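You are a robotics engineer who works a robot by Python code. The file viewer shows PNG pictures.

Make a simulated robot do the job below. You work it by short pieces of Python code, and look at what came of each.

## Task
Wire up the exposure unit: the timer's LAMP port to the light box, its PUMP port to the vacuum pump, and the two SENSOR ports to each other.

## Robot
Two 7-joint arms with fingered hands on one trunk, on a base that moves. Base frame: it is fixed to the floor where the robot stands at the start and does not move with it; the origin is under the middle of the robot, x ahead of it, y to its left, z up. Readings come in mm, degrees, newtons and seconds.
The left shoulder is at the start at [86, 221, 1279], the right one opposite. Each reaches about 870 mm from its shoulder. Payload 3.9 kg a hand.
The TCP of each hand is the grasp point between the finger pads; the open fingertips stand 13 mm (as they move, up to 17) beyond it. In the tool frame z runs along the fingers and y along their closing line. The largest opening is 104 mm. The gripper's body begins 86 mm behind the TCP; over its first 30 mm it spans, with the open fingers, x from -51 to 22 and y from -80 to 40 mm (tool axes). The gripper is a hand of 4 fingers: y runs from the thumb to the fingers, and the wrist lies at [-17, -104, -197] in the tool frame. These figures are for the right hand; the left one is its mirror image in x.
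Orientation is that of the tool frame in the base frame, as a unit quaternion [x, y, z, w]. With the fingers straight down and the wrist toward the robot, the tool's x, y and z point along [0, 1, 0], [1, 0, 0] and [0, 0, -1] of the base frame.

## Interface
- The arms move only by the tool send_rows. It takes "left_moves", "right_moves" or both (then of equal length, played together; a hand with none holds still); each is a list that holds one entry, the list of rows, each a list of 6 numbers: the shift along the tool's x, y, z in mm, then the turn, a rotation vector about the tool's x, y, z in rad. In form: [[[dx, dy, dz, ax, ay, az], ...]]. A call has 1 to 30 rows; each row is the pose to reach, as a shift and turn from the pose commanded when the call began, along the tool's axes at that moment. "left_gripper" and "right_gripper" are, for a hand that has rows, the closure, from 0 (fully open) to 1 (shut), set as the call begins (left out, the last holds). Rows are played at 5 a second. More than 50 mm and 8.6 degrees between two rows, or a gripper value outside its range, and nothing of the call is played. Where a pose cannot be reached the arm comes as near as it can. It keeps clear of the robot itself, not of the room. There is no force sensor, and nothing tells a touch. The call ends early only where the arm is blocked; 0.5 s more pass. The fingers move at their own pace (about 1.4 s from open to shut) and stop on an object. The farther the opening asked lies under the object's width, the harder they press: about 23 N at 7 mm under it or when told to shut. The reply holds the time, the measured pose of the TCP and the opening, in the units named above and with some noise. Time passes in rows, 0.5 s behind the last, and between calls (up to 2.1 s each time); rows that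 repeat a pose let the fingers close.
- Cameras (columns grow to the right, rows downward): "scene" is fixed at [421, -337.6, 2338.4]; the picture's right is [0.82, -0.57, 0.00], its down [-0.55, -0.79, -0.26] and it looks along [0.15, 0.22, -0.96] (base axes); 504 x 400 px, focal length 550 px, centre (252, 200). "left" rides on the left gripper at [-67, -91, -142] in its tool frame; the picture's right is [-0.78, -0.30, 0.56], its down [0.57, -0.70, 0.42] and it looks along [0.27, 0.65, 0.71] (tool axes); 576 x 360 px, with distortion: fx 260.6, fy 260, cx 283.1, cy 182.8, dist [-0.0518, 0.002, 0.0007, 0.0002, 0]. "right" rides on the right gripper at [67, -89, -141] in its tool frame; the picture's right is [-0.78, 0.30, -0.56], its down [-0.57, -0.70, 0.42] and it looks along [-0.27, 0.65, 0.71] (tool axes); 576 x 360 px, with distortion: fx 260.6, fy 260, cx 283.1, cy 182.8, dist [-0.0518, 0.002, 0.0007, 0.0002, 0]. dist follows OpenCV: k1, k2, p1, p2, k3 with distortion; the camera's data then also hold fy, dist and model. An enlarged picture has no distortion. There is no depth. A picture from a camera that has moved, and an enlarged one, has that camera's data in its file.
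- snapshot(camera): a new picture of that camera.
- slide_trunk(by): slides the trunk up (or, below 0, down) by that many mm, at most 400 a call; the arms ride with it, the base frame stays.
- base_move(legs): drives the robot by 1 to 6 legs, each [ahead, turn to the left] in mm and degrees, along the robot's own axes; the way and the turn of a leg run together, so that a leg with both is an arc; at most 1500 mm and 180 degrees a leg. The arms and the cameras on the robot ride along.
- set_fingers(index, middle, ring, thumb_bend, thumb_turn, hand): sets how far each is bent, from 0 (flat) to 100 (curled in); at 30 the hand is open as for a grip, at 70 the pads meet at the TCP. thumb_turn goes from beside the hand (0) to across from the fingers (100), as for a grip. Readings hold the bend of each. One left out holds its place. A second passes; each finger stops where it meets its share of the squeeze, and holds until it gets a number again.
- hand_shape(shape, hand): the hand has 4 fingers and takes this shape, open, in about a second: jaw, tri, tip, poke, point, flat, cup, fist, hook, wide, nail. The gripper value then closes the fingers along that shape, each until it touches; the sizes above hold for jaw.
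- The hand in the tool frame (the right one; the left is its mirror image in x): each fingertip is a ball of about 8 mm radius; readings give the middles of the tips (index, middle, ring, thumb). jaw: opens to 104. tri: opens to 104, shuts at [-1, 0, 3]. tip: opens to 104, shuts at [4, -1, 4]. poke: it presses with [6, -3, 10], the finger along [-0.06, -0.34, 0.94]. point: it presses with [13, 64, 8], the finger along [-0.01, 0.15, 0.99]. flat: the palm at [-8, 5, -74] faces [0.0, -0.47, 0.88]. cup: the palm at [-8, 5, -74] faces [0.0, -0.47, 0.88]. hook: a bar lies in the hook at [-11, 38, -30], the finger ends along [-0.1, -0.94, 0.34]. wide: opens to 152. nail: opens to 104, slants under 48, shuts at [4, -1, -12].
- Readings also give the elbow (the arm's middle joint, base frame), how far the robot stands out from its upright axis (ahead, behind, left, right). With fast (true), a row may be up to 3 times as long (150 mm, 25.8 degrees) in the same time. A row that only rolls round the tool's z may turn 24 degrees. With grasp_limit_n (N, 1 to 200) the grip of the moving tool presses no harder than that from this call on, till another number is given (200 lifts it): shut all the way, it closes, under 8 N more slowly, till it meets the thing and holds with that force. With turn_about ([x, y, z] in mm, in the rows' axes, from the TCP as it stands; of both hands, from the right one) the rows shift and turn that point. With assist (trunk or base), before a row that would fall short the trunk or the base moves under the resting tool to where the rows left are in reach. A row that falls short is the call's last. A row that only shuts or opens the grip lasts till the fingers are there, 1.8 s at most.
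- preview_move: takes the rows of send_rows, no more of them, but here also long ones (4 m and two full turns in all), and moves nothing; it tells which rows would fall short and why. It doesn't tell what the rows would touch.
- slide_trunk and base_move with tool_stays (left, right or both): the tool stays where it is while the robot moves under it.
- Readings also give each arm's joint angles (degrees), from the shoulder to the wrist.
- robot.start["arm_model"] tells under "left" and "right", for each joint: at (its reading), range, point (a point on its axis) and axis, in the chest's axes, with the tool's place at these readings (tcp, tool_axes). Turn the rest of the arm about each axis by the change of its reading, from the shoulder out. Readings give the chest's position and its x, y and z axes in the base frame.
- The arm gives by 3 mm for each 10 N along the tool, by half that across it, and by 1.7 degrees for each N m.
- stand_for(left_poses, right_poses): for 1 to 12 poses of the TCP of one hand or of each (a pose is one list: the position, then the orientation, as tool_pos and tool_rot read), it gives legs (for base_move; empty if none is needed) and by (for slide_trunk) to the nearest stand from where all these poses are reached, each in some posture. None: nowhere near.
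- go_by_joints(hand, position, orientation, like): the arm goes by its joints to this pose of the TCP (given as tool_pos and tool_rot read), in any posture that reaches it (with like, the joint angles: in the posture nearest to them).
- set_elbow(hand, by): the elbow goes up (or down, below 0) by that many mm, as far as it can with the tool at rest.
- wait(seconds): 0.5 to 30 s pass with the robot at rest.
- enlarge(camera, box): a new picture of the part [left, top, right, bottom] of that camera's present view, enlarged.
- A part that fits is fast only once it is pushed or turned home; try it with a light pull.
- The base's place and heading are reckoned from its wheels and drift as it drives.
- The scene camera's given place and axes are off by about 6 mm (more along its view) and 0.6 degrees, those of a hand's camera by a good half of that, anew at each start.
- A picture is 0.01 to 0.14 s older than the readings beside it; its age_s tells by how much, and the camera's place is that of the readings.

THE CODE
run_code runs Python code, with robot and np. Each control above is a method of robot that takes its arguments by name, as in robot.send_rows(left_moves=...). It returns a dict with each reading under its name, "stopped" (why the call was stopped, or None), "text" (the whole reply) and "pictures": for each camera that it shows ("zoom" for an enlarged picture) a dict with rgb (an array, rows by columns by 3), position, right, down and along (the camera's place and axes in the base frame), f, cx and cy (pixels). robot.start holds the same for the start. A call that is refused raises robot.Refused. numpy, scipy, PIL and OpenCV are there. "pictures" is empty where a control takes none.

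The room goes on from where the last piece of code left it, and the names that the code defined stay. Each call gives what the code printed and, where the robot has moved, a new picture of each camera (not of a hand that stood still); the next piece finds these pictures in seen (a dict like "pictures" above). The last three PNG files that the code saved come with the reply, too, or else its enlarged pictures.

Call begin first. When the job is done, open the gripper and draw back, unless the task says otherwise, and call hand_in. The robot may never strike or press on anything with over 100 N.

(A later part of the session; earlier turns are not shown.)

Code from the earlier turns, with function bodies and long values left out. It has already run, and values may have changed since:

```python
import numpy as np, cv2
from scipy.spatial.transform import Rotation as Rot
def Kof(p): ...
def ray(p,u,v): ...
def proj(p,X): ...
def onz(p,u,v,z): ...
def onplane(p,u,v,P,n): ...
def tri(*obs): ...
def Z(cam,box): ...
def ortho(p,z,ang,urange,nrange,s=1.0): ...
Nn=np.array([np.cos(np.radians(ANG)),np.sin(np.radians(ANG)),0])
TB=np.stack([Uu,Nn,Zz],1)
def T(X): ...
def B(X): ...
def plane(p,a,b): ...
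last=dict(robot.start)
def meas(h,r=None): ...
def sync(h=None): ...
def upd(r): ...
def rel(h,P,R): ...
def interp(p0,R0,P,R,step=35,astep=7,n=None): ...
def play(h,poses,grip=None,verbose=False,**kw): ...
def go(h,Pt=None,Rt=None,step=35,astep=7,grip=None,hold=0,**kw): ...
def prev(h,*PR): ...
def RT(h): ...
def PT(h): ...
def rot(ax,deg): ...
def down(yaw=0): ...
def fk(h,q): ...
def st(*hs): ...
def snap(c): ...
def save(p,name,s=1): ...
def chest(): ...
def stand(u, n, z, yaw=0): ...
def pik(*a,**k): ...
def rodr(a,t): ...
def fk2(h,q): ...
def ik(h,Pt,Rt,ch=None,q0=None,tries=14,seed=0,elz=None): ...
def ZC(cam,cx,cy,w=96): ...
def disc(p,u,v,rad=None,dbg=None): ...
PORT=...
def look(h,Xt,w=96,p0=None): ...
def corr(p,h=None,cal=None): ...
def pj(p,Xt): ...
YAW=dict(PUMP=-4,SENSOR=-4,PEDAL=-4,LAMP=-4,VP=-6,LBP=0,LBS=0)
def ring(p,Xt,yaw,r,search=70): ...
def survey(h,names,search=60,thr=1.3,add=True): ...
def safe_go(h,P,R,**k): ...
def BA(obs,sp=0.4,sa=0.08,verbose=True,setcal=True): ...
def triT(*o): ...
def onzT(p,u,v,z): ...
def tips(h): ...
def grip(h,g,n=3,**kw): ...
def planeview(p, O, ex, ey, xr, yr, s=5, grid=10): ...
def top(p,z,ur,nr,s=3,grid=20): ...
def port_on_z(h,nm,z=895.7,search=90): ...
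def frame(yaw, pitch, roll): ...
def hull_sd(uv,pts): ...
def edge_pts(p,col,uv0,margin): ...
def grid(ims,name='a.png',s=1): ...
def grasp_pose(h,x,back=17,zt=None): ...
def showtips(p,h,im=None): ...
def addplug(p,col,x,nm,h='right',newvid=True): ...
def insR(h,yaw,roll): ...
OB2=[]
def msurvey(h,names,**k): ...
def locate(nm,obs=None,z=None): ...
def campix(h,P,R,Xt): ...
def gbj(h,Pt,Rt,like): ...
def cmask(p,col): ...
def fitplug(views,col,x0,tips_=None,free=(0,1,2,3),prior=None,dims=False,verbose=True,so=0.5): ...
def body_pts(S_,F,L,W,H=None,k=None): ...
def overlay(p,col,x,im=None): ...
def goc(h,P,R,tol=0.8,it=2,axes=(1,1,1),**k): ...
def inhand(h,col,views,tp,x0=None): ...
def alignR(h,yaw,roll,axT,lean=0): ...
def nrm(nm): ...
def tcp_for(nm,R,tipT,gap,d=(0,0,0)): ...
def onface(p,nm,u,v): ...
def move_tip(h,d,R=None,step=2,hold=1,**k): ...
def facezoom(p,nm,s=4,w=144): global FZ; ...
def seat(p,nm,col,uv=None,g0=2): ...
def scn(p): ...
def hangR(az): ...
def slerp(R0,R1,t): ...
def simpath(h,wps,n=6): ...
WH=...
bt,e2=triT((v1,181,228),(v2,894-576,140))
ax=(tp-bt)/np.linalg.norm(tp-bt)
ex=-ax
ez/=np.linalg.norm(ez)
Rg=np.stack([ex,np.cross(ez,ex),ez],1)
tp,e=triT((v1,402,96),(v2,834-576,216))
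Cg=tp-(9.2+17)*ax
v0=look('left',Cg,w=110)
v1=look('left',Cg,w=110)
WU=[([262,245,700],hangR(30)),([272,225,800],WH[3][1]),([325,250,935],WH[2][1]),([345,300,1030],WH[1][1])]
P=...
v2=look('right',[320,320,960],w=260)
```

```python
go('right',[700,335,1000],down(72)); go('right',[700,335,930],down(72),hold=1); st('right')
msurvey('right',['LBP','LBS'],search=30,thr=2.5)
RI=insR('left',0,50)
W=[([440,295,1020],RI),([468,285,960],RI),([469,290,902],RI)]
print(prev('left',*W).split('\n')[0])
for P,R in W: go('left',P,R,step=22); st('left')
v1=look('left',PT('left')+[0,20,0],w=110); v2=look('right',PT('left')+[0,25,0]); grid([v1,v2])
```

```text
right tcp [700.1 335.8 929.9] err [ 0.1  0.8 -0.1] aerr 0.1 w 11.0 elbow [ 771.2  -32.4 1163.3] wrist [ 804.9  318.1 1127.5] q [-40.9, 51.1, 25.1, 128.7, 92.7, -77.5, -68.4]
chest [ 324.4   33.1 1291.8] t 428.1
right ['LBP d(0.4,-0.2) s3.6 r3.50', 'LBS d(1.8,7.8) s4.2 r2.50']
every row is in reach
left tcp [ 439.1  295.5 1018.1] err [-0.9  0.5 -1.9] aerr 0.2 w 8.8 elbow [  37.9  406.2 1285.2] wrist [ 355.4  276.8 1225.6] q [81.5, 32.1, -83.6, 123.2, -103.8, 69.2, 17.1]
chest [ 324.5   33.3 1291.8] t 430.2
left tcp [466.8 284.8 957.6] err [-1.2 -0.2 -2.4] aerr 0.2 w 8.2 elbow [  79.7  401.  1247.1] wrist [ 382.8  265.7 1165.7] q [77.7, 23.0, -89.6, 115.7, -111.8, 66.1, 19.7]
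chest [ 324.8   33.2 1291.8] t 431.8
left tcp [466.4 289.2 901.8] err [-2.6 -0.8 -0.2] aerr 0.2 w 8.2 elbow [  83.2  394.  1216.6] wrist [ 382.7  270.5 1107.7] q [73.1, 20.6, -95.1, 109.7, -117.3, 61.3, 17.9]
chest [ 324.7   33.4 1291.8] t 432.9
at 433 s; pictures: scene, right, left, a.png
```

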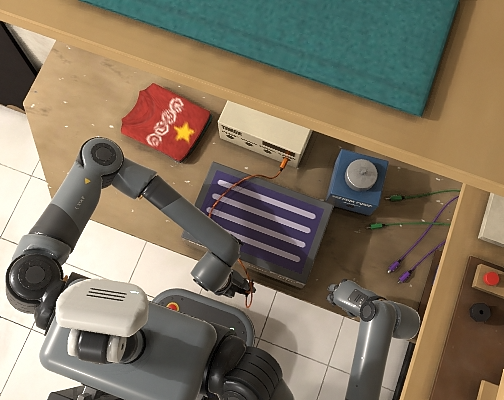

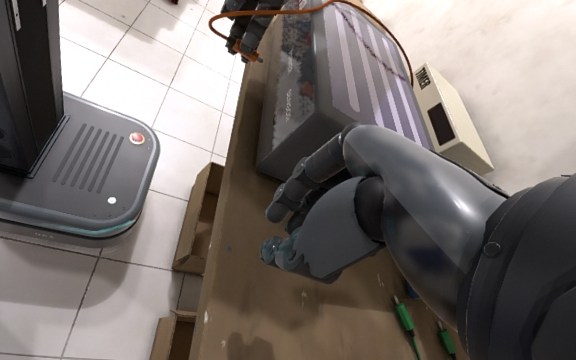

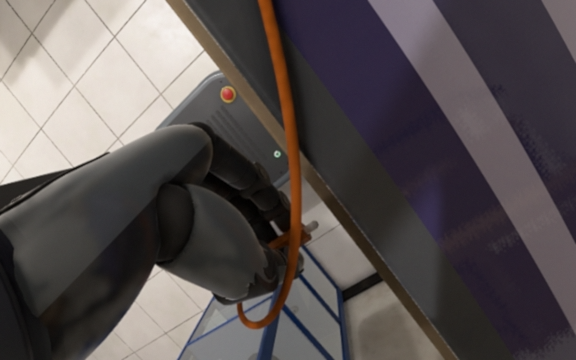

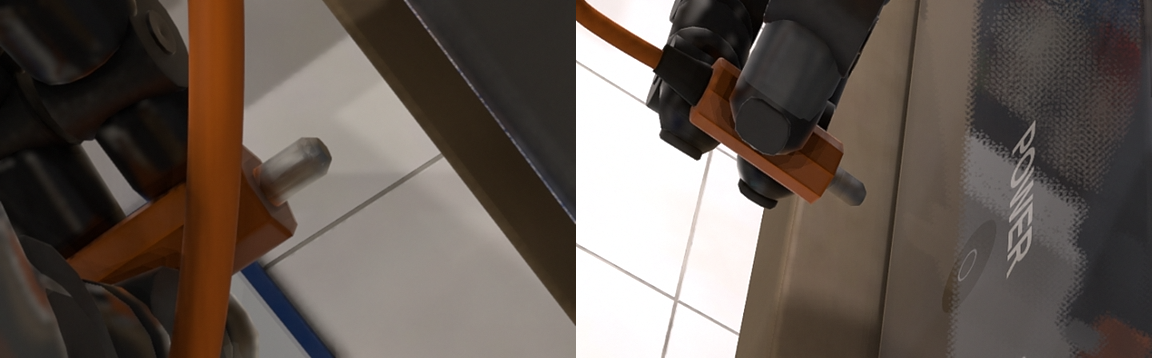

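```python
def axis2(h,va,ta,ba,vb,tb,bb):
    tip,e=triT((va,*ta),(vb,*tb))
    n1=np.cross(ray(corr(va),*ta)[1],ray(corr(va),*ba)[1]); n2=np.cross(ray(corr(vb),*tb)[1],ray(corr(vb),*bb)[1])
    n1/=np.linalg.norm(n1);n2/=np.linalg.norm(n2); a=T(np.cross(n1,n2)); cond=np.linalg.norm(a); a/=cond
    pr,Rr_=meas(h); pt=T(pr); Rt=TB.T@Rr_
    if a@(tip-pt)<0: a=-a
    print('tip',tip,e,'axis',np.round(a,3).tolist(),'cond %.2f'%cond,'| tool tip',Rt.T@(tip-pt),'axis',np.round(Rt.T@a,3).tolist())
    return Rt.T@(tip-pt),Rt.T@a
tipT,axT=axis2('left',v1,(322,151),(266,188),v2,(287,196),(86,63))
for o in OB2:
    if o['nm']=='LBP': print(T(onplane(corr(o['p']),*o['uv'],B([0,342,0]),Nn)), onzT(o['p'],*o['uv'],900.4))
print(triT((v1,0,0),(v2,0,0))[1] if 0 else '')
vv=look('left',[480,342,960],w=200)
save(top(vv,960.6,(400,560),(300,400),5,10),'a.png')
```

```text
tip [469.7 315.2 899.4] [0.6 0.6] axis [0.001, 1.0, -0.023] cond 0.98 | tool tip [-26.   -0.3   4.2] axis [-1.0, 0.019, 0.019]
[472.8 342.  900.3] [473.  342.  900.4]
[471.1 342.  898.1] [475.  340.7 900.4]
[474.1 342.  901.2] [472.8 342.4 900.4]
at 433 s; pictures: a.png
```

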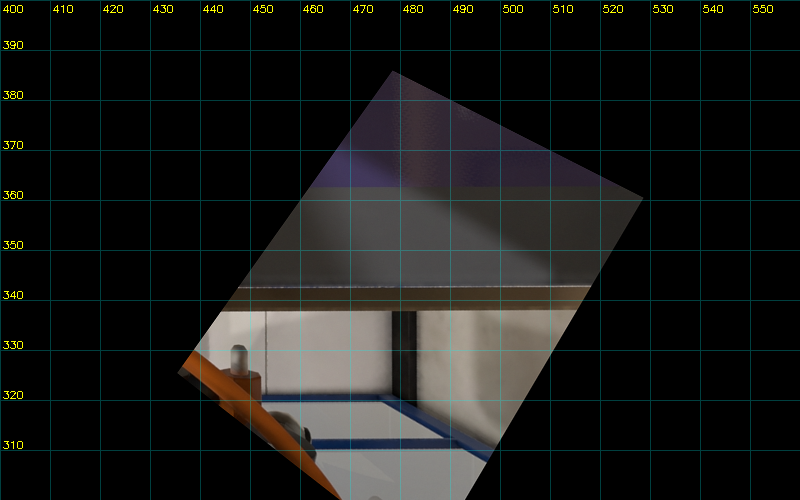

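```python
PORT['LBP']=np.array([473.5,342.4,900.4]); YAW['LBP']=YAW['LBS']=0.3
RI=alignR('left',0.3,50,axT,lean=1.5)
goc('left',tcp_for('LBP',RI,tipT,3.5),RI,step=5,hold=1); st('left'); tips('left')
i2=look('right',PORT['LBP']-[0,8,0]); save(facezoom(i2,'LBP',w=150),'a.png',0.9)
```

```text
left tcp [470.1 312.3 901.4] err [-1.9 -1.8 -1.3] aerr 0.6 w 8.2 elbow [  86.8  397.  1225.5] wrist [ 387.6  284.6 1108.5] q [73.9, 20.6, -94.4, 107.6, -117.6, 61.6, 17.5]
chest [ 324.7   33.3 1291.8] t 435.2
tri 8.2 [68.0, 68.0, 100.0, 66.0, 100.0] [[-7.5, 10.8, 4.1], [11.0, 11.0, 4.2], [29.9, -4.3, -64.8], [-0.2, -13.9, 3.3]]
ring [321.6 200.    2.4   3.5] origin 231 148
at 435 s; pictures: scene, left, a.png
```

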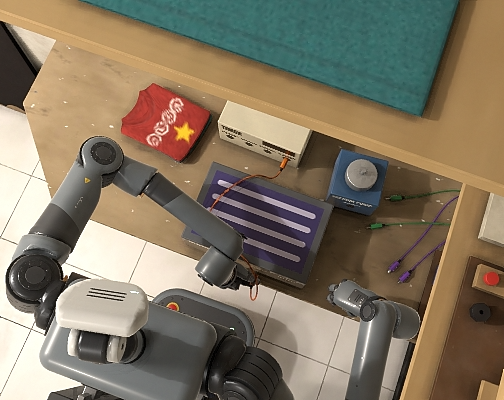

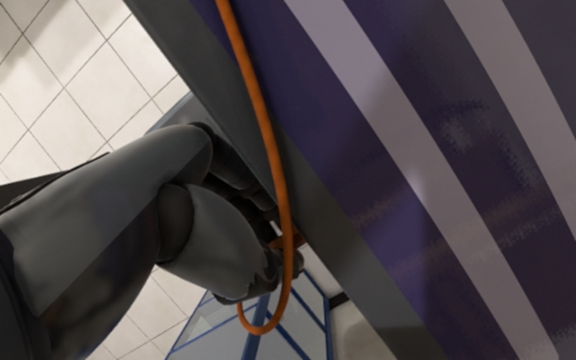

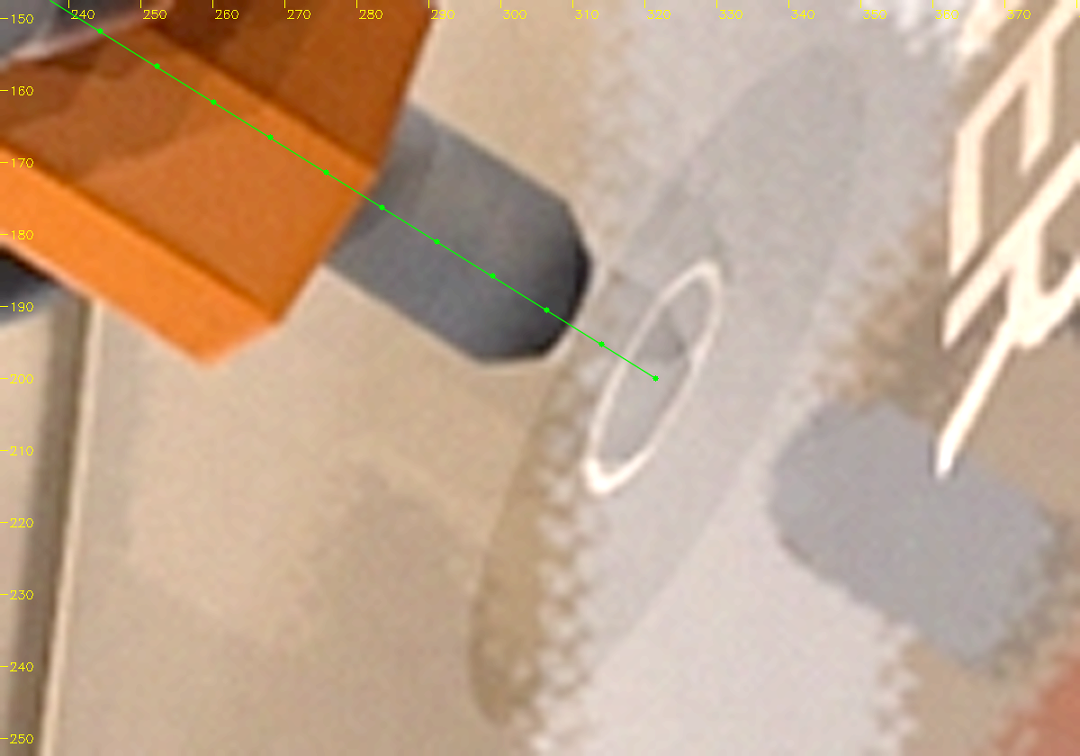

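```python
def foot(p,nm,ringuv,tipuv,miruv):
    pc=onface(p,nm,*ringuv); ft=onface(p,nm,*((np.array(tipuv)+np.array(miruv))/2)); print('foot-port',ft-pc); return ft-pc
d=foot(i2,'LBP',(321.6,200),(309,190),(339.5,211))
```

```text
foot-port [1.6 0.  1.2]
at 435 s; pictures: none, as the robot has not moved
```

```python
a=nrm('LBP')
move_tip('left',[-0.8,1.0,-0.9]); st('left')
i1=look('right',PORT['LBP']-[0,8,0]); f1=facezoom(i1,'LBP',w=150)
move_tip('left',6*a,step=1.2); st('left'); tips('left')
i2=look('right',PORT['LBP']-[0,8,0]); f2=facezoom(i2,'LBP',w=150)
grid([f1,f2],s=0.55); save(i2,'b.png',1.5)
```

```text
left tcp [468.2 314.5 901.3] err [-3.1 -0.6 -0.5] aerr 0.5 w 8.2 elbow [  83.8  394.1 1220.9] wrist [ 386.3  286.5 1107.3] q [73.8, 20.9, -94.5, 107.5, -117.6, 61.4, 17.3]
chest [ 324.7   33.4 1291.8] t 435.9
ring [321.  200.    1.8   3.5] origin 231 148
left tcp [468.1 317.2 901.1] err [-3.1 -3.9 -0.7] aerr 0.7 w 8.2 elbow [  77.9  395.7 1223.9] wrist [ 385.4  293.4 1106.9] q [73.9, 21.4, -94.4, 107.0, -116.9, 61.0, 16.1]
chest [ 324.7   34.5 1291.1] t 437.4
tri 8.2 [68.0, 68.0, 100.0, 66.0, 100.0] [[-7.5, 10.8, 4.1], [11.0, 11.0, 4.2], [29.9, -4.3, -64.8], [-0.2, -13.9, 3.3]]
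ring [316.9 200.8   0.6   3.6] origin 228 146
at 437 s; pictures: scene, left, a.png, b.png
```

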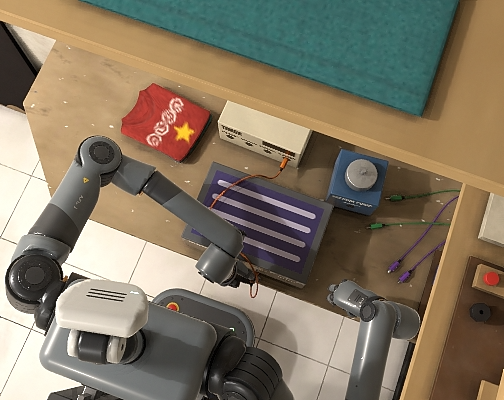

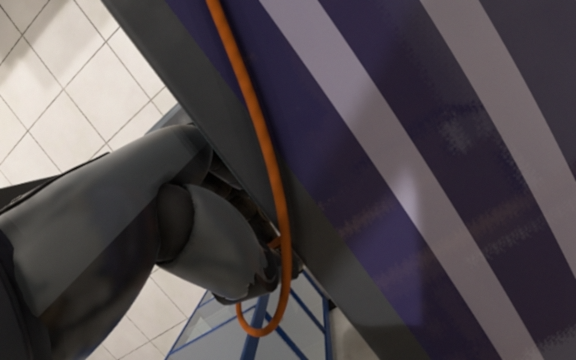

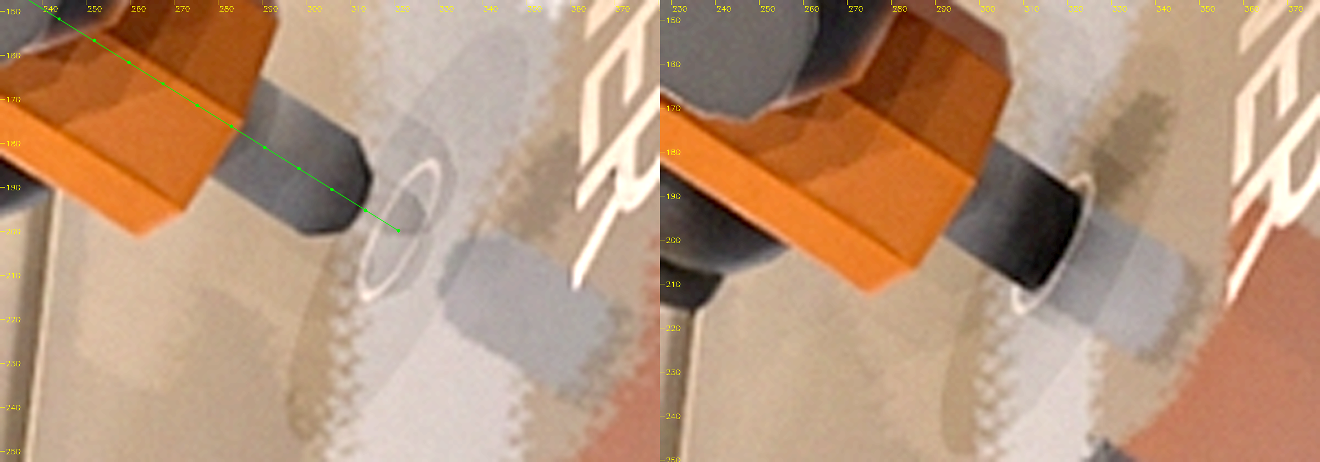

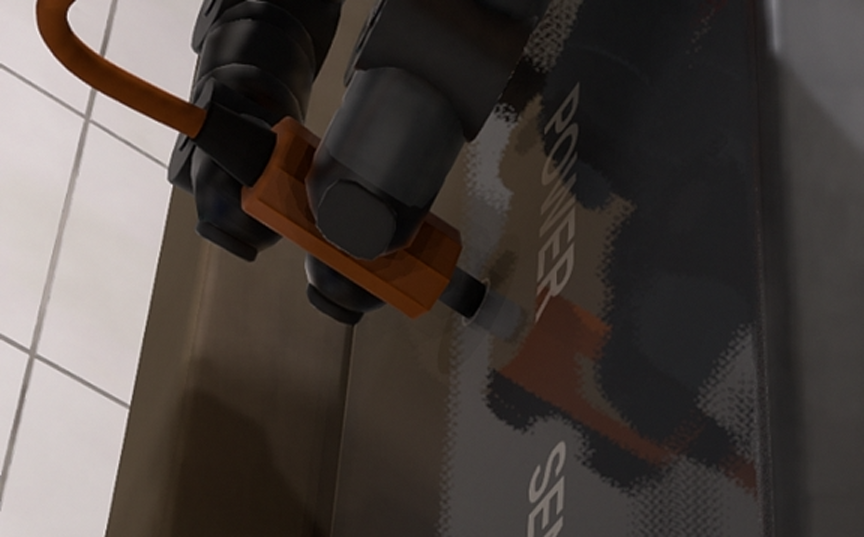

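```python
ims=[]
grip('left',1.0,n=2,grasp_limit_n=200)
for k in range(2):
    move_tip('left',3.5*a,step=1.2); st('left'); tips('left')
    ims.append(look('right',PORT['LBP']-[0,12,0]))
grid(ims)
```

```text
left tcp [468.6 321.4 900.5] err [-2.6 -3.3 -1.3] aerr 0.7 w 6.9 elbow [  80.4  397.1 1224. ] wrist [ 385.5  295.3 1107.1] q [73.9, 21.5, -94.3, 106.7, -116.6, 60.8, 15.6]
chest [ 324.5   34.  1291.1] t 438.9
tri 6.9 [68.0, 68.0, 100.0, 66.0, 100.0] [[-7.5, 10.8, 4.1], [10.5, 10.0, 4.2], [29.9, -4.3, -64.8], [0.8, -13.0, 2.5]]
left tcp [468.9 321.9 900.9] err [-2.3 -6.3 -0.9] aerr 0.8 w 6.8 elbow [  80.4  397.1 1224. ] wrist [ 385.7  296.1 1106.8] q [73.8, 21.6, -94.2, 106.3, -116.1, 60.7, 14.8]
chest [ 324.3   32.1 1290.8] t 439.8
tri 6.8 [68.0, 68.0, 100.0, 66.0, 100.0] [[-7.5, 10.8, 4.1], [11.0, 10.8, 3.3], [29.9, -4.3, -64.8], [0.8, -13.0, 2.5]]
at 440 s; pictures: scene, a.png
```

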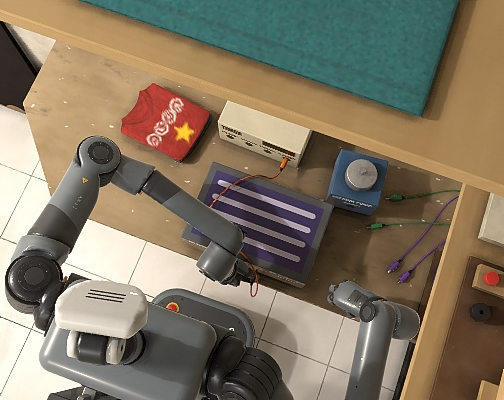

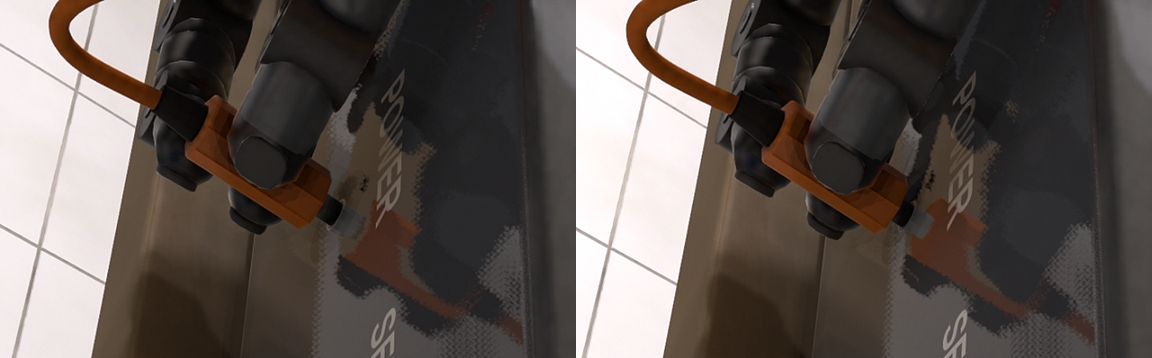

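```python
def leanR(h,yaw,roll,lean): return insR(h,yaw,roll)@rot([0,1,0],-lean if h=='left' else lean)
print(np.round(leanR('right',0,50,6).T@[0,1,0],2),np.round(leanR('left',0,50,6).T@[0,1,0],2))
move_tip('left',-4.5*a); grip('left',0.79,n=5); st('left')
Cp=T(meas('left')[0])+RT('left')@np.array([0,-1.0,3.8]); print(Cp)
RI=leanR('left',0.3,50,6)
C=np.array([Cp[0],342.4-3.5-17.5,Cp[2]]); goc('left',C-RI@np.array([0,-1.0,3.5]),RI,step=2,astep=2,hold=1); st('left')
grip('left',1.0,n=5); tips('left')
ims=[look('right',PORT['LBP']-[0,12,0])]
for k in range(3):
    go('left',PT('left')+(4 if k<2 else 2.5)*a,step=1.2,hold=1); st('left')
    ims.append(look('right',PORT['LBP']-[0,12,0]))
grid(ims)
```

```text
[1.  0.  0.1] [-1.   0.   0.1]
left tcp [469.3 323.2 901.2] err [-1.9 -0.5 -0.6] aerr 0.5 w 21.2 elbow [  80.5  395.3 1224.3] wrist [ 387.8  296.2 1107.2] q [73.9, 21.4, -94.2, 106.4, -116.6, 60.9, 15.5]
chest [ 325.9   33.8 1291.5] t 442.7
[472.8 323.4 899.5]
left tcp [469.9 320.2 901.8] err [-1.4 -1.9  0.4] aerr 0.3 w 21.2 elbow [  84.   396.5 1223.3] wrist [ 388.1  282.7 1106.4] q [73.6, 20.5, -94.2, 108.0, -120.5, 62.4, 22.1]
chest [ 325.8   33.7 1291.5] t 444.5
tri 5.8 [67.0, 68.0, 100.0, 66.0, 100.0] [[-8.5, 11.0, 3.1], [11.1, 10.9, 4.4], [30.1, -5.8, -62.0], [0.9, -12.5, 2.5]]
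left tcp [469.3 320.9 900.6] err [-2.  -5.2 -0.8] aerr 0.5 w 6.3 elbow [  84.   396.5 1223.3] wrist [ 387.2  285.1 1104.8] q [73.6, 20.7, -94.3, 107.6, -120.1, 62.1, 21.3]
chest [ 325.3   33.  1290.9] t 447.4
left tcp [470.  322.1 900.8] err [-1.3 -8.  -0.6] aerr 0.4 w 6.2 elbow [  82.9  395.1 1220.1] wrist [ 388.5  285.5 1106.1] q [73.6, 20.6, -94.2, 107.2, -119.6, 62.2, 21.0]
chest [ 325.4   31.6 1291.7] t 448.5
left tcp [468.8 326.6 899.8] err [-2.5 -6.  -1.6] aerr 0.3 w 6.2 elbow [  80.3  397.1 1223. ] wrist [ 386.9  289.5 1106.3] q [73.7, 20.8, -94.1, 107.0, -119.4, 62.0, 20.6]
chest [ 324.    33.2 1291.6] t 449.5
at 450 s; pictures: scene, left, a.png
```

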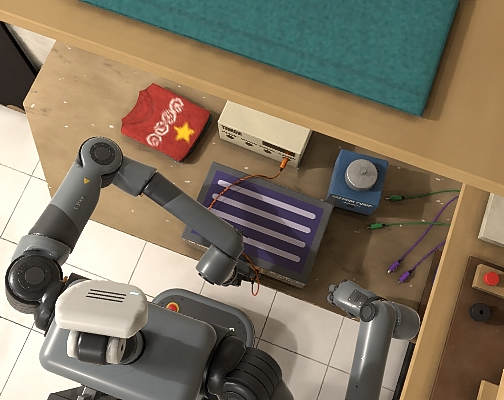

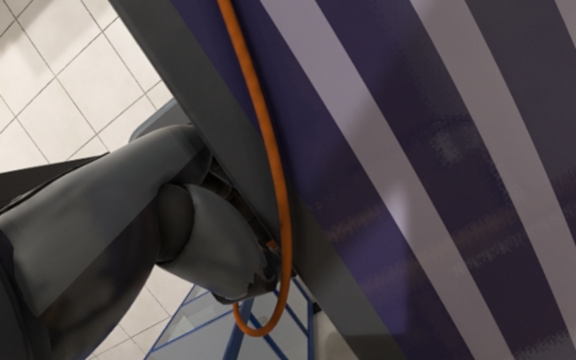

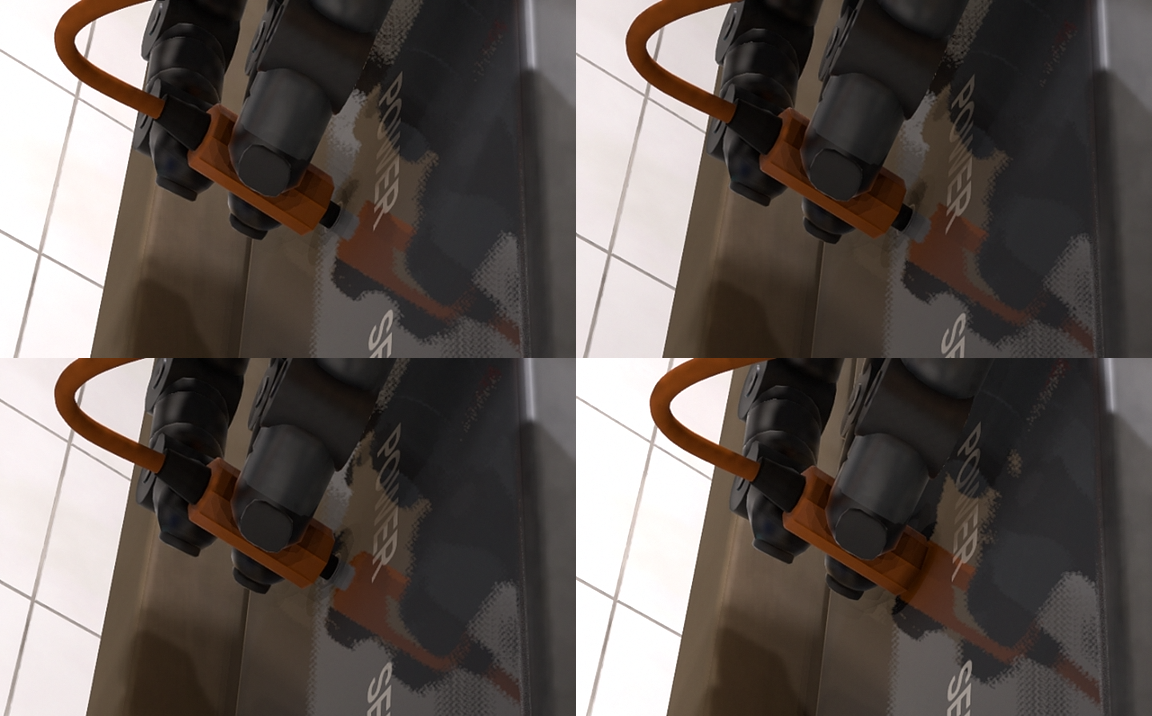

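```python
go('left',PT('left')+2*a,step=1,hold=1); st('left')
go('left',PT('left')-7*a,step=2.5); grip('left',0.74,n=5); st('left')
go('left',PT('left')+[-22,-8,12],step=6); go('left',PT('left')+[-50,-25,5],step=12,hold=1); st('left')
i1=look('right',PORT['LBP']-[0,12,0]); i2=look('right',PORT['LBP']+[0,-20,50],w=220); grid([i1,i2]); save(ZC('scene',235,240,140),'b.png',1.5)
```

```text
left tcp [468.9 326.1 901.1] err [-2.4 -8.4 -0.3] aerr 0.4 w 6.2 elbow [  80.3  397.1 1223. ] wrist [ 387.6  290.2 1104.1] q [73.7, 20.9, -94.1, 106.7, -119.2, 61.9, 20.1]
chest [ 324.7   31.5 1289.7] t 450.4
left tcp [469.  326.9 901.2] err [-2.3 -0.7 -0.2] aerr 0.2 w 26.1 elbow [  85.4  396.  1221.9] wrist [ 388.6  288.8 1106.3] q [73.7, 20.7, -94.0, 107.3, -120.0, 62.4, 21.4]
chest [ 325.5   34.5 1291.3] t 453.3
left tcp [396.9 294.9 917.3] err [-2.3  0.3 -1.1] aerr 0.1 w 26.1 elbow [  24.1  393.  1242.1] wrist [ 316.   256.7 1122.3] q [73.9, 33.3, -96.8, 124.2, -124.6, 63.0, 26.7]
chest [ 325.2   34.5 1291.3] t 456.1
at 456 s; pictures: scene, left, a.png, b.png
```

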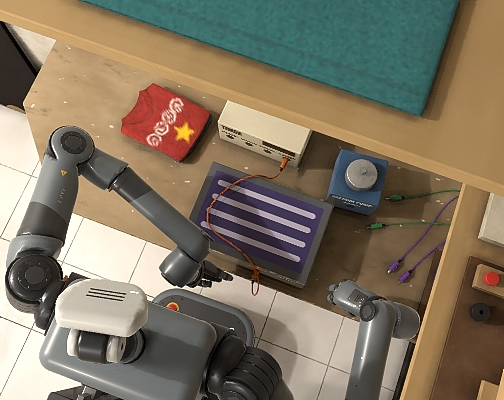

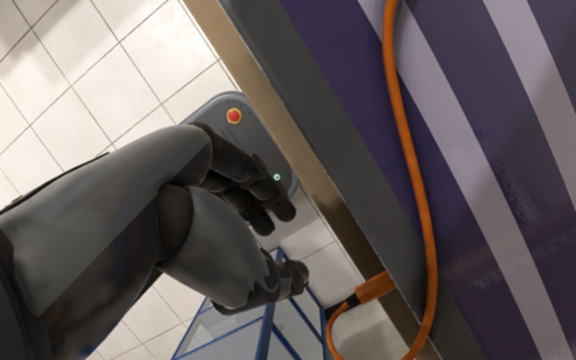

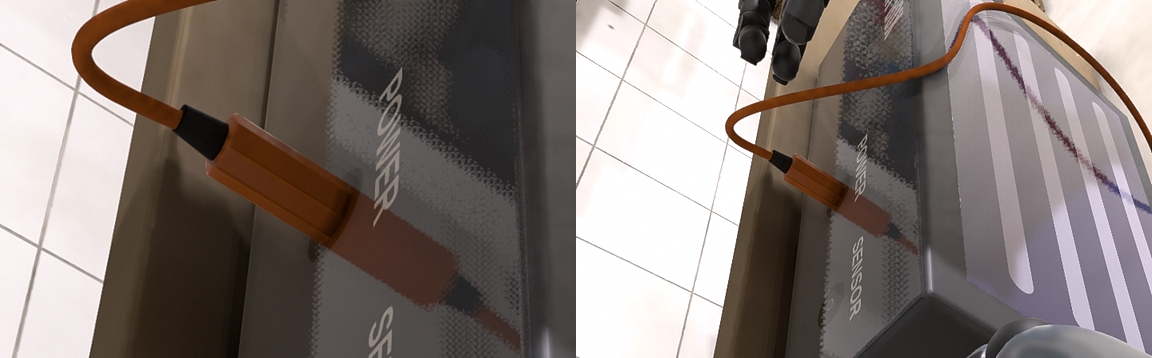

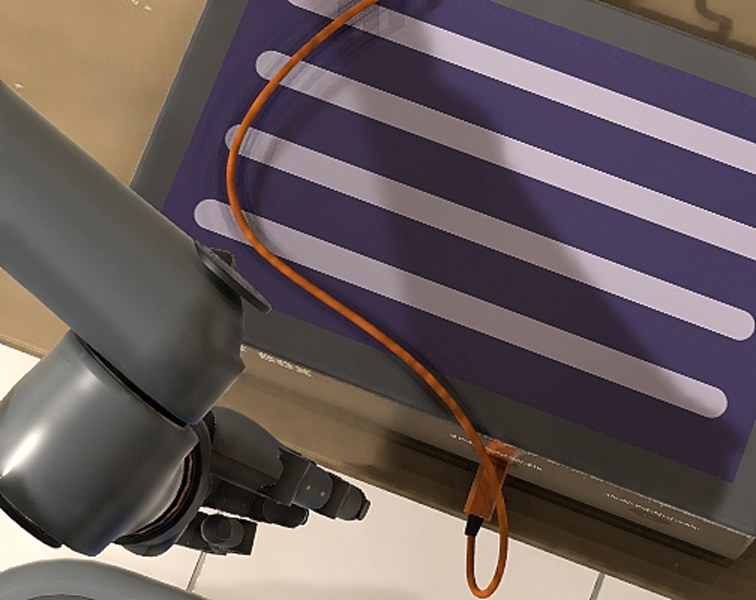

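```python
go('left',[380,290,1020],step=25); go('left',[330,430,1060],insR('left',-20,45)); go('left',[200,560,1060],down(0)); st('left')
go('right',[700,380,1000],down(60)); go('right',[600,560,1060],down(30)); st('right')
r=upd(robot.slide_trunk(by=-75,tool_stays='both')); st()
for P,R in [([580,560,1060],down(20)),([815,494,862],down(65)),([650,562,900],insR('right',5,50))]:
    print(P); pik('right',P,R,tries=20)
```

```text
left tcp [ 198.2  562.8 1059.7] err [-1.8  2.8 -0.3] aerr 0.3 w 26.1 elbow [-103.7  310.4 1378. ] wrist [ 182.1  456.4 1256.2] q [90.3, 70.5, -90.3, 115.3, -118.6, 59.7, -105.9]
chest [ 325.    34.4 1293.5] t 462.2
right tcp [ 597.1  558.8 1060.9] err [-2.9 -1.2  0.9] aerr 0.2 w 11.0 elbow [ 809.8  163.3 1179.9] wrist [ 663.8  475.7 1258.3] q [5.3, 66.6, -5.5, 127.1, 64.6, -67.4, 10.6]
chest [ 325.7   33.  1293.5] t 465.3
left tcp [ 199.3  560.9 1059.1] err [-0.7  0.9 -0.9] aerr 0.1 w 26.1 elbow [-109.3  291.7 1333.7] wrist [ 183.1  457.  1256.6] q [97.5, 74.6, -87.5, 115.3, -107.8, 63.8, -112.7]
right tcp [ 597.3  558.9 1061.3] err [-2.7 -1.1  1.3] aerr 0.2 w 11.0 elbow [ 814.4  183.  1132.3] wrist [ 664.   477.1 1258.1] q [11.2, 70.7, 0.8, 128.1, 73.8, -74.5, 12.7]
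chest [ 325.3   34.8 1219.2] t 467.1
[580, 560, 1060]
  margin 14 [-26. 123.  21. 130.  86. -33.  39.] elbow [ 788.  171. 1367.]
  margin 13 [ 15.  48.   1. 131.  52. -94.  19.] elbow [ 753.  216. 1043.]
  margin 12 [ 14.  80.  -8. 132.  69. -68.  31.] elbow [ 825.  184. 1177.]
  margin 7 [  20.   26.    6.  129.   37. -108.    6.] elbow [666. 244. 988.]
[815, 494, 862]
  margin 52 [  6.  86. -36.  69. -40.  63.  76.] elbow [ 832.  157. 1186.]
  margin 52 [ 33.  95. -78.  74. -19.  56.  66.] elbow [ 829.  182. 1237.]
  margin 37 [ -4.  66.   6.  87. 102. -78. -73.] elbow [ 812.  131. 1104.]
  margin 13 [ 84.  23. 134.  89. 105.  99.  16.] elbow [ 599.  413. 1202.]
[650, 562, 900]
  margin 51 [ 56.  86. -80.  83. -66.  64. -93.] elbow [ 809.  245. 1239.]
  margin 48 [ 47.  85. -68.  82. -71.  67. -92.] elbow [ 811.  239. 1222.]
  margin 42 [ 35.  81. -50.  81. -79.  73. -91.] elbow [ 813.  230. 1192.]
  margin 40 [ 58.  89. -77. 104. 105. -62. 109.] elbow [ 810.  240. 1251.]
at 467 s; pictures: scene, right, left
```

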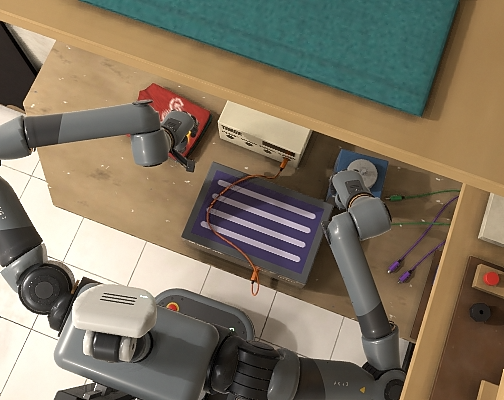

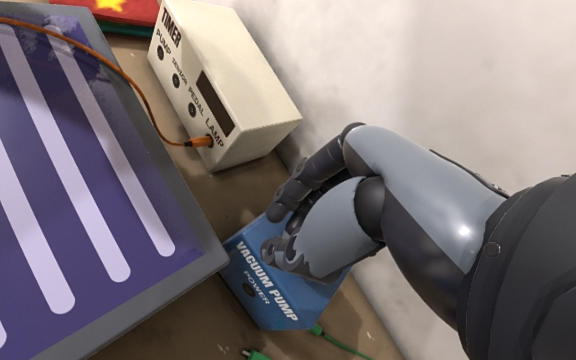

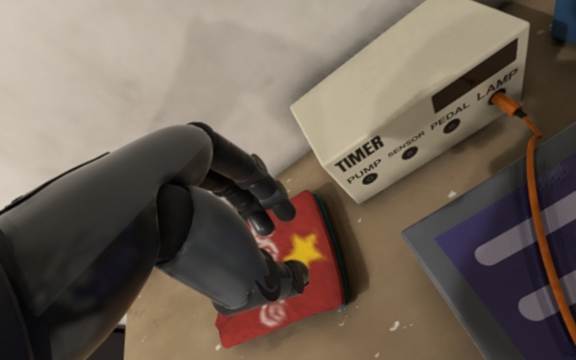

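```python
def gos(h,P,R,chunk=120,achunk=35,**k):
    P0,R0=PT(h),RT(h); P=np.array(P,float)
    n=max(1,int(np.ceil(np.linalg.norm(P-P0)/chunk)),int(np.ceil(np.degrees(Rot.from_matrix(R0.T@R).magnitude())/achunk)))
    for i in range(1,n+1):
        go(h,P0+(P-P0)*i/n,slerp(R0,R,i/n),**k)
        e=T(last['right_elbow'])
        if h=='right' and e[0]>690 and e[2]>1235: print('elbow',e); upd(robot.set_elbow(hand='right',by=float(1180-e[2])))
    st(h)
gos('right',[760,500,1000],down(40),grip=0.72)
VP_=[]
for P,R in [([850,540,915],down(60)),([835,520,905],down(25))]:
    gos('right',P,R); VP_.append(look('right',[830,480,857],w=160))
p1=fitplug(VP_,'purple',np.r_[806.9,477.1,857,155,0,0],free=(0,1,3)); p2=fitplug(VP_,'purple',np.r_[842,459.5,857,155,0,0],free=(0,1,3))
grid([overlay(p,'purple',p2,overlay(p,'purple',p1)) for p in VP_])
RI=insR('right',5,55)
P,R=grasp_pose('right',p1,back=17)
W=[(P,R),(P+[0,0,45],R),([750,520,910],rot('n',20)@down(5)),([690,520,910],rot('n',42)@down(-45)),([656,535,905],RI),([652,575,900],RI)]
simpath('right',W); print(prev('right',*W).split('\n')[0])
```

```text
right tcp [ 755.9  500.4 1000.1] err [-4.1  0.4  0.1] aerr 0.4 w 28.1 elbow [ 813.1   89.4 1098.9] wrist [ 836.3  430.5 1196.1] q [-14.0, 63.2, 26.8, 116.1, 88.6, -77.9, -27.9]
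chest [ 325.2   34.9 1219.2] t 469.3
right tcp [847.2 538.9 915.6] err [-2.8 -1.1  0.6] aerr 0.4 w 28.1 elbow [ 805.3  178.2 1099.8] wrist [ 946.5  500.7 1112.9] q [8.8, 63.4, 9.1, 77.4, 95.1, -87.4, -69.1]
chest [ 325.3   34.1 1219.3] t 471.1
right tcp [832.3 520.1 905.8] err [-2.7  0.1  0.8] aerr 0.4 w 28.1 elbow [ 798.6   90.  1078.8] wrist [ 892.6  430.4 1102.6] q [-13.3, 59.4, 18.5, 102.0, 78.8, -65.8, -28.6]
chest [ 325.3   33.6 1219.3] t 472.7
purple S [807.  476.1 857. ] ypr [154.   0.   0.] dims  tip [803.  467.8 857. ] [162, 197] off [ 0.5 -0.6 -0.1  0.7]
purple S [841.9 458.9 857. ] ypr [154.   0.   0.] dims  tip [837.9 450.6 857. ] [191, 210] off [ 0.4 -0.5 -0.1  0.7]
[814.5 491.3 862.7] m 39 [ -5.  67.   6.  88. 103. -76. -72.] elbow [ 815.  126. 1109.] wrist [ 916.  460. 1059.]
[814.5 491.3 907.7] m 36 [ -7.  71.  10.  92. 106. -79. -69.] elbow [ 822.  121. 1129.] wrist [ 916.  460. 1104.]
[750 520 910] m 32 [-17.  54.  18. 112.  76. -62.   3.] elbow [ 785.   70. 1057.] wrist [ 842.  417. 1086.]
[690 520 910] m 25 [-18.  69.   5. 119.  70. -60.  75.] elbow [ 818.   85. 1119.] wrist [ 776.  434. 1098.]
[656 535 905] m 38 [ 24.  86. -37. 106. 102. -71. 107.] elbow [ 825.  195. 1202.] wrist [ 758.  527. 1103.]
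[652 575 900] m 43 [ 37.  81. -49.  97. 102. -72. 105.] elbow [ 812.  233. 1196.] wrist [ 754.  567. 1098.]
every row is in reach
at 473 s; pictures: scene, right, a.png
```

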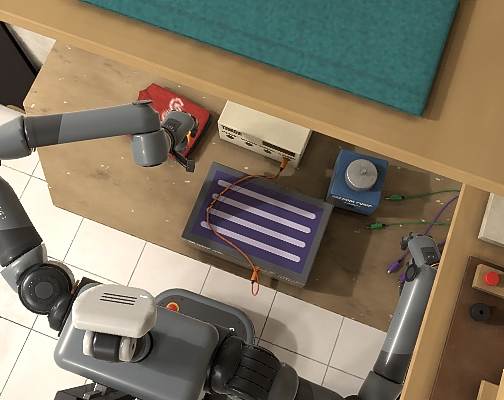

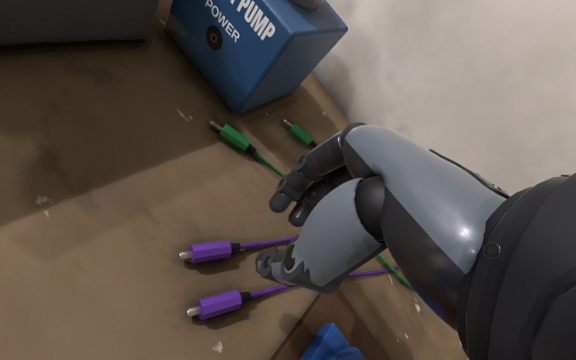

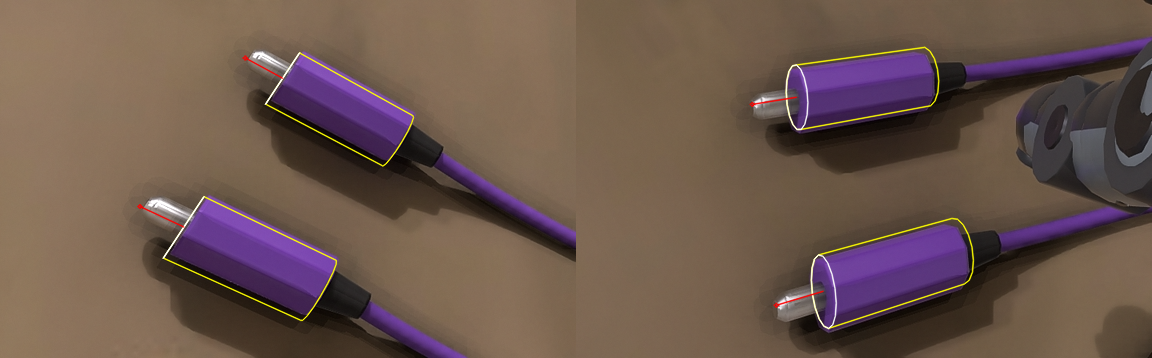

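```python
OB2[:]=[o for o in OB2 if o['nm']!='VP']
msurvey('right',['VP'],search=30,thr=2.5)
for P,R in [([480,560,1030],down(-35)),([520,560,1020],down(-25)),([540,570,1030],down(-15)),([540,540,1010],down(-20)@rot([1,0,0],-10))]:
    print(campix('left',P,R,PORT['VP']),prev('left',(P,R)).split('\n')[0])
```

```text
right ['VP d(-5.8,-0.8) s8.2 r3.64']
(array([387., 132.]), array([ 483.,  448., 1172.])) every row is in reach
(array([391., 156.]), array([ 543.,  450., 1162.])) every row is in reach
(array([408., 182.]), array([ 581.,  466., 1172.])) every row is in reach
(array([386., 178.]), array([ 564.,  411., 1134.])) every row is in reach
at 473 s; pictures: scene, 850_zoom.png
```

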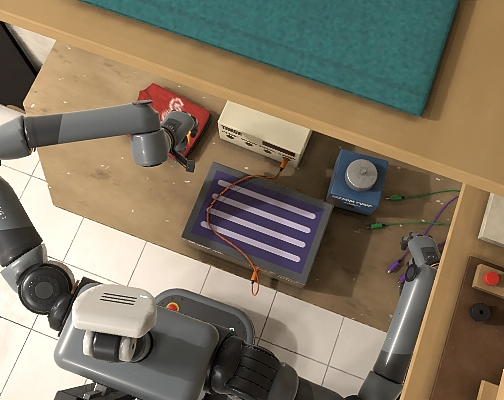

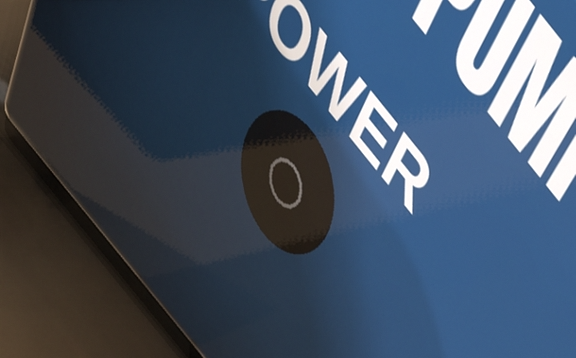

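```python
Pl,Rl=[500,600,1030],down(-38)
print(campix('left',Pl,Rl,PORT['VP']),prev('left',(Pl,Rl)).split('\n')[0])
gos('left',Pl,Rl); msurvey('left',['VP'],search=30,thr=2.5)
PORT['VP']=locate('VP')
v=snap('left'); v['cam']='left'; v2=look('left',[646,600,940],w=200)
save(top(v2,960.6,(560,730),(560,640),7,10),'a.png')
```

```text
(array([407., 150.]), array([ 497.,  488., 1172.])) every row is in reach
left tcp [ 499.9  599.8 1028.7] err [-0.1 -0.2 -1.3] aerr 0.1 w 26.1 elbow [ 102.5  406.5 1272.4] wrist [ 421.2  527.  1224.9] q [95.5, 23.8, -81.4, 71.7, -100.5, 52.6, -145.6]
chest [ 324.1   34.3 1218.3] t 476.2
left ['VP d(-4.6,-7.2) s5.5 r3.50']
VP [646.6 594.5 898.8] sd [0.4 0.5 0.6] res [ 2.3 -0.4  1.6  1.8]
at 476 s; pictures: scene, left, a.png
```

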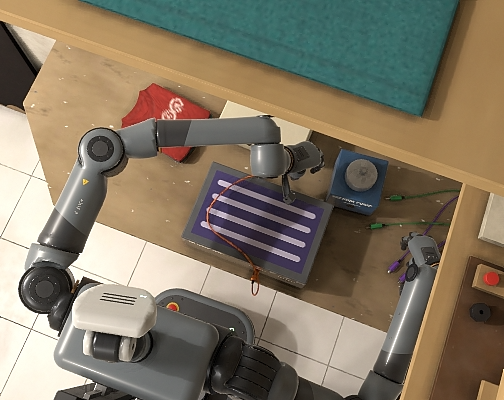

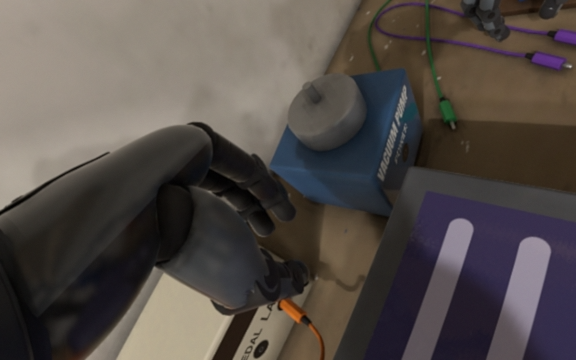

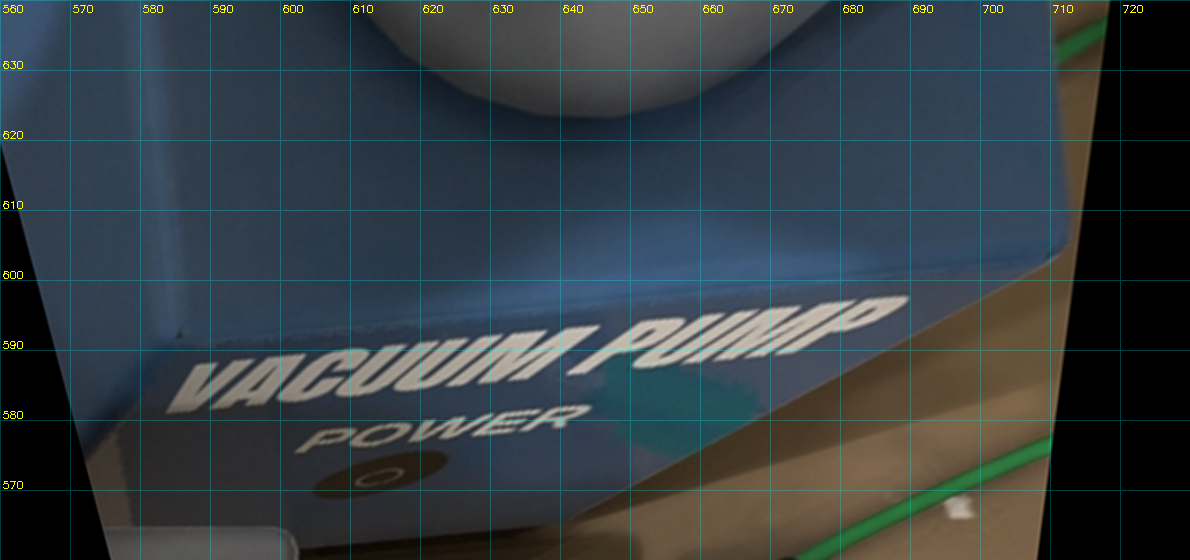

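```python
YAW['VP']=5.7
def pick(h,x,back=17.5,zc=861.8,force=10,tilt=2,op=0.73):
    P,R=grasp_pose(h,x,back=back); R=R@rot([1,0,0],tilt); P[2]=zc+(x[2]-857)
    gos(h,P+[0,0,40],R,grip=op); goc(h,P+[0,0,9],R,step=10,hold=1,axes=(1,1,0)); st(h)
    go(h,PT(h)*[1,1,0]+[0,0,P[2]],R,step=2.5,hold=1); st(h)
    v0=look(h,PT(h),w=110)
    grip(h,1.0,n=7,grasp_limit_n=force); st(h); tips(h)
    go(h,PT(h)+[0,0,30],R,step=7,hold=1); st(h); tips(h)
    return v0,look(h,PT(h),w=110)
grid(pick('right',p1))
```

```text
right tcp [812.7 490.8 902.4] err [-2.  -1.   0.6] aerr 0.4 w 28.0 elbow [ 808.   124.4 1095.5] wrist [ 906.9  463.3 1103.4] q [-5.3, 63.1, 14.4, 93.3, 95.7, -85.3, -66.6]
chest [ 324.1   34.2 1220. ] t 478.2
right tcp [814.6 492.1 869.7] err [-2.  -0.2 -1.1] aerr 0.4 w 28.0 elbow [ 801.2  127.8 1082.4] wrist [ 908.3  464.6 1071.8] q [-4.2, 61.0, 11.3, 90.3, 93.7, -83.3, -69.3]
chest [ 324.1   34.  1220.1] t 480.3
right tcp [813.6 491.9 862.9] err [-3.  -0.4  1.1] aerr 0.3 w 28.1 elbow [ 800.3  130.7 1078.2] wrist [ 909.4  465.7 1063.2] q [-3.7, 60.4, 10.5, 89.3, 93.3, -83.0, -70.2]
chest [ 324.4   34.2 1219.1] t 481.4
right tcp [813.4 492.5 862.6] err [-3.1  0.2  0.8] aerr 0.3 w 9.7 elbow [ 799.5  130.8 1080.1] wrist [ 909.   466.3 1063.4] q [-3.7, 60.4, 10.5, 89.4, 93.2, -82.8, -70.1]
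chest [ 324.6   34.6 1219.1] t 483.8
tri 9.7 [66.0, 67.0, 100.0, 67.0, 100.0] [[8.0, 12.6, 4.1], [-11.2, 12.1, 4.2], [-29.5, -6.8, -63.1], [0.1, -12.3, 3.2]]
right tcp [814.4 491.8 892.1] err [-2.1 -0.5  0.3] aerr 0.4 w 9.6 elbow [ 808.8  124.7 1092. ] wrist [ 908.7  464.7 1092.8] q [-5.1, 63.8, 13.0, 92.4, 96.4, -84.2, -67.2]
chest [ 324.8   34.3 1215.1] t 485.3
tri 9.6 [66.0, 67.0, 100.0, 67.0, 100.0] [[8.0, 12.6, 4.1], [-11.2, 12.1, 4.2], [-29.3, -4.2, -63.4], [-0.5, -13.4, 3.6]]
at 485 s; pictures: scene, right, a.png
```

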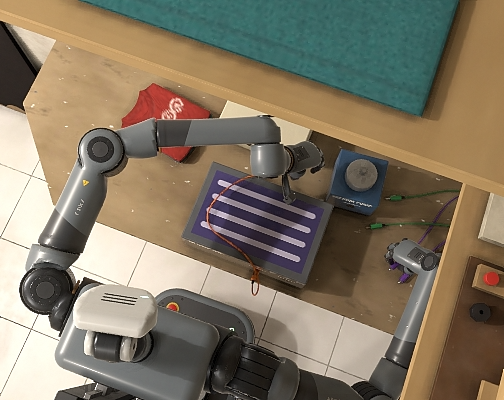

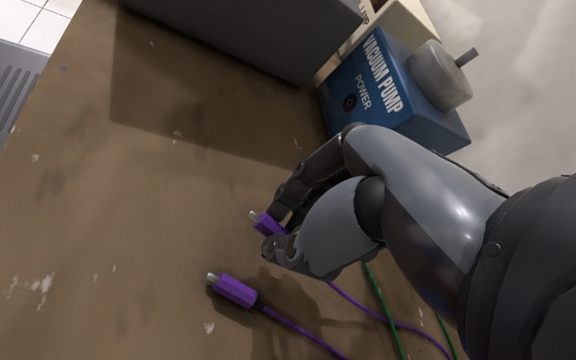

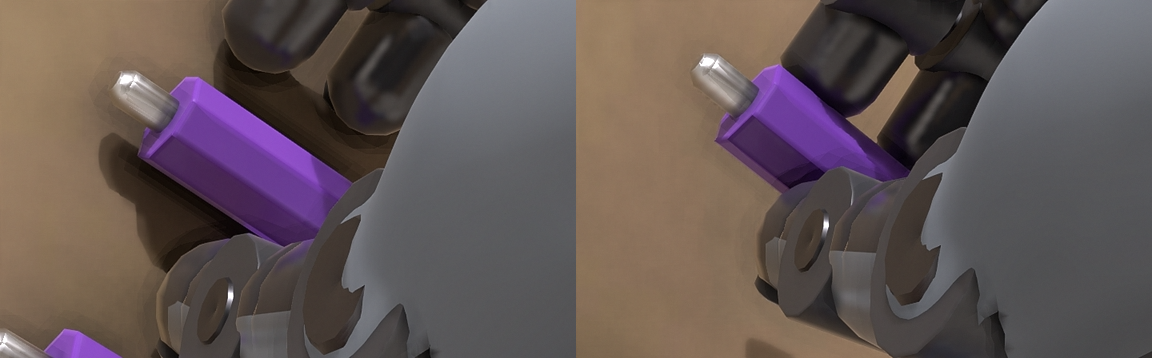

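```python
RI=insR('right',5.7,55)
for P,R in [([765,515,905],rot('n',18)@down(10)),([700,525,908],rot('n',42)@down(-42)),([657,545,901],RI)]: gos('right',P,R,step=25,astep=8,achunk=70)
tips('right')
v1=look('right',PT('right')+[0,20,0],w=110); v2=look('left',PT('right')+[-5,22,0]); grid([v1,v2])
```

```text
right tcp [762.8 515.1 906.3] err [-2.2  0.1  1.3] aerr 0.4 w 9.6 elbow [ 790.4   67.8 1061.7] wrist [ 856.3  413.3 1081.7] q [-18.1, 55.3, 19.3, 110.3, 80.5, -61.2, -5.0]
chest [ 324.8   34.2 1215.1] t 487.3
right tcp [697.1 522.9 907.9] err [-2.9 -2.1 -0.1] aerr 0.2 w 9.6 elbow [ 783.4   84.  1051.9] wrist [ 785.2  435.4 1092.9] q [-13.5, 53.5, 10.6, 117.4, 63.9, -72.0, 65.2]
chest [ 325.    34.1 1216.9] t 489.4
right tcp [654.  544.8 901.2] err [-3.  -0.2  0.2] aerr 0.3 w 9.6 elbow [ 771.5  189.  1052. ] wrist [ 755.9  537.9 1100.2] q [9.9, 53.7, -3.3, 102.4, 73.8, -100.0, 104.8]
chest [ 325.1   34.6 1216.9] t 491.0
tri 9.6 [66.0, 67.0, 100.0, 67.0, 100.0] [[8.0, 12.6, 4.1], [-11.2, 12.1, 4.2], [-29.3, -4.2, -63.4], [-0.5, -13.4, 3.6]]
at 492 s; pictures: scene, right, a.png
```

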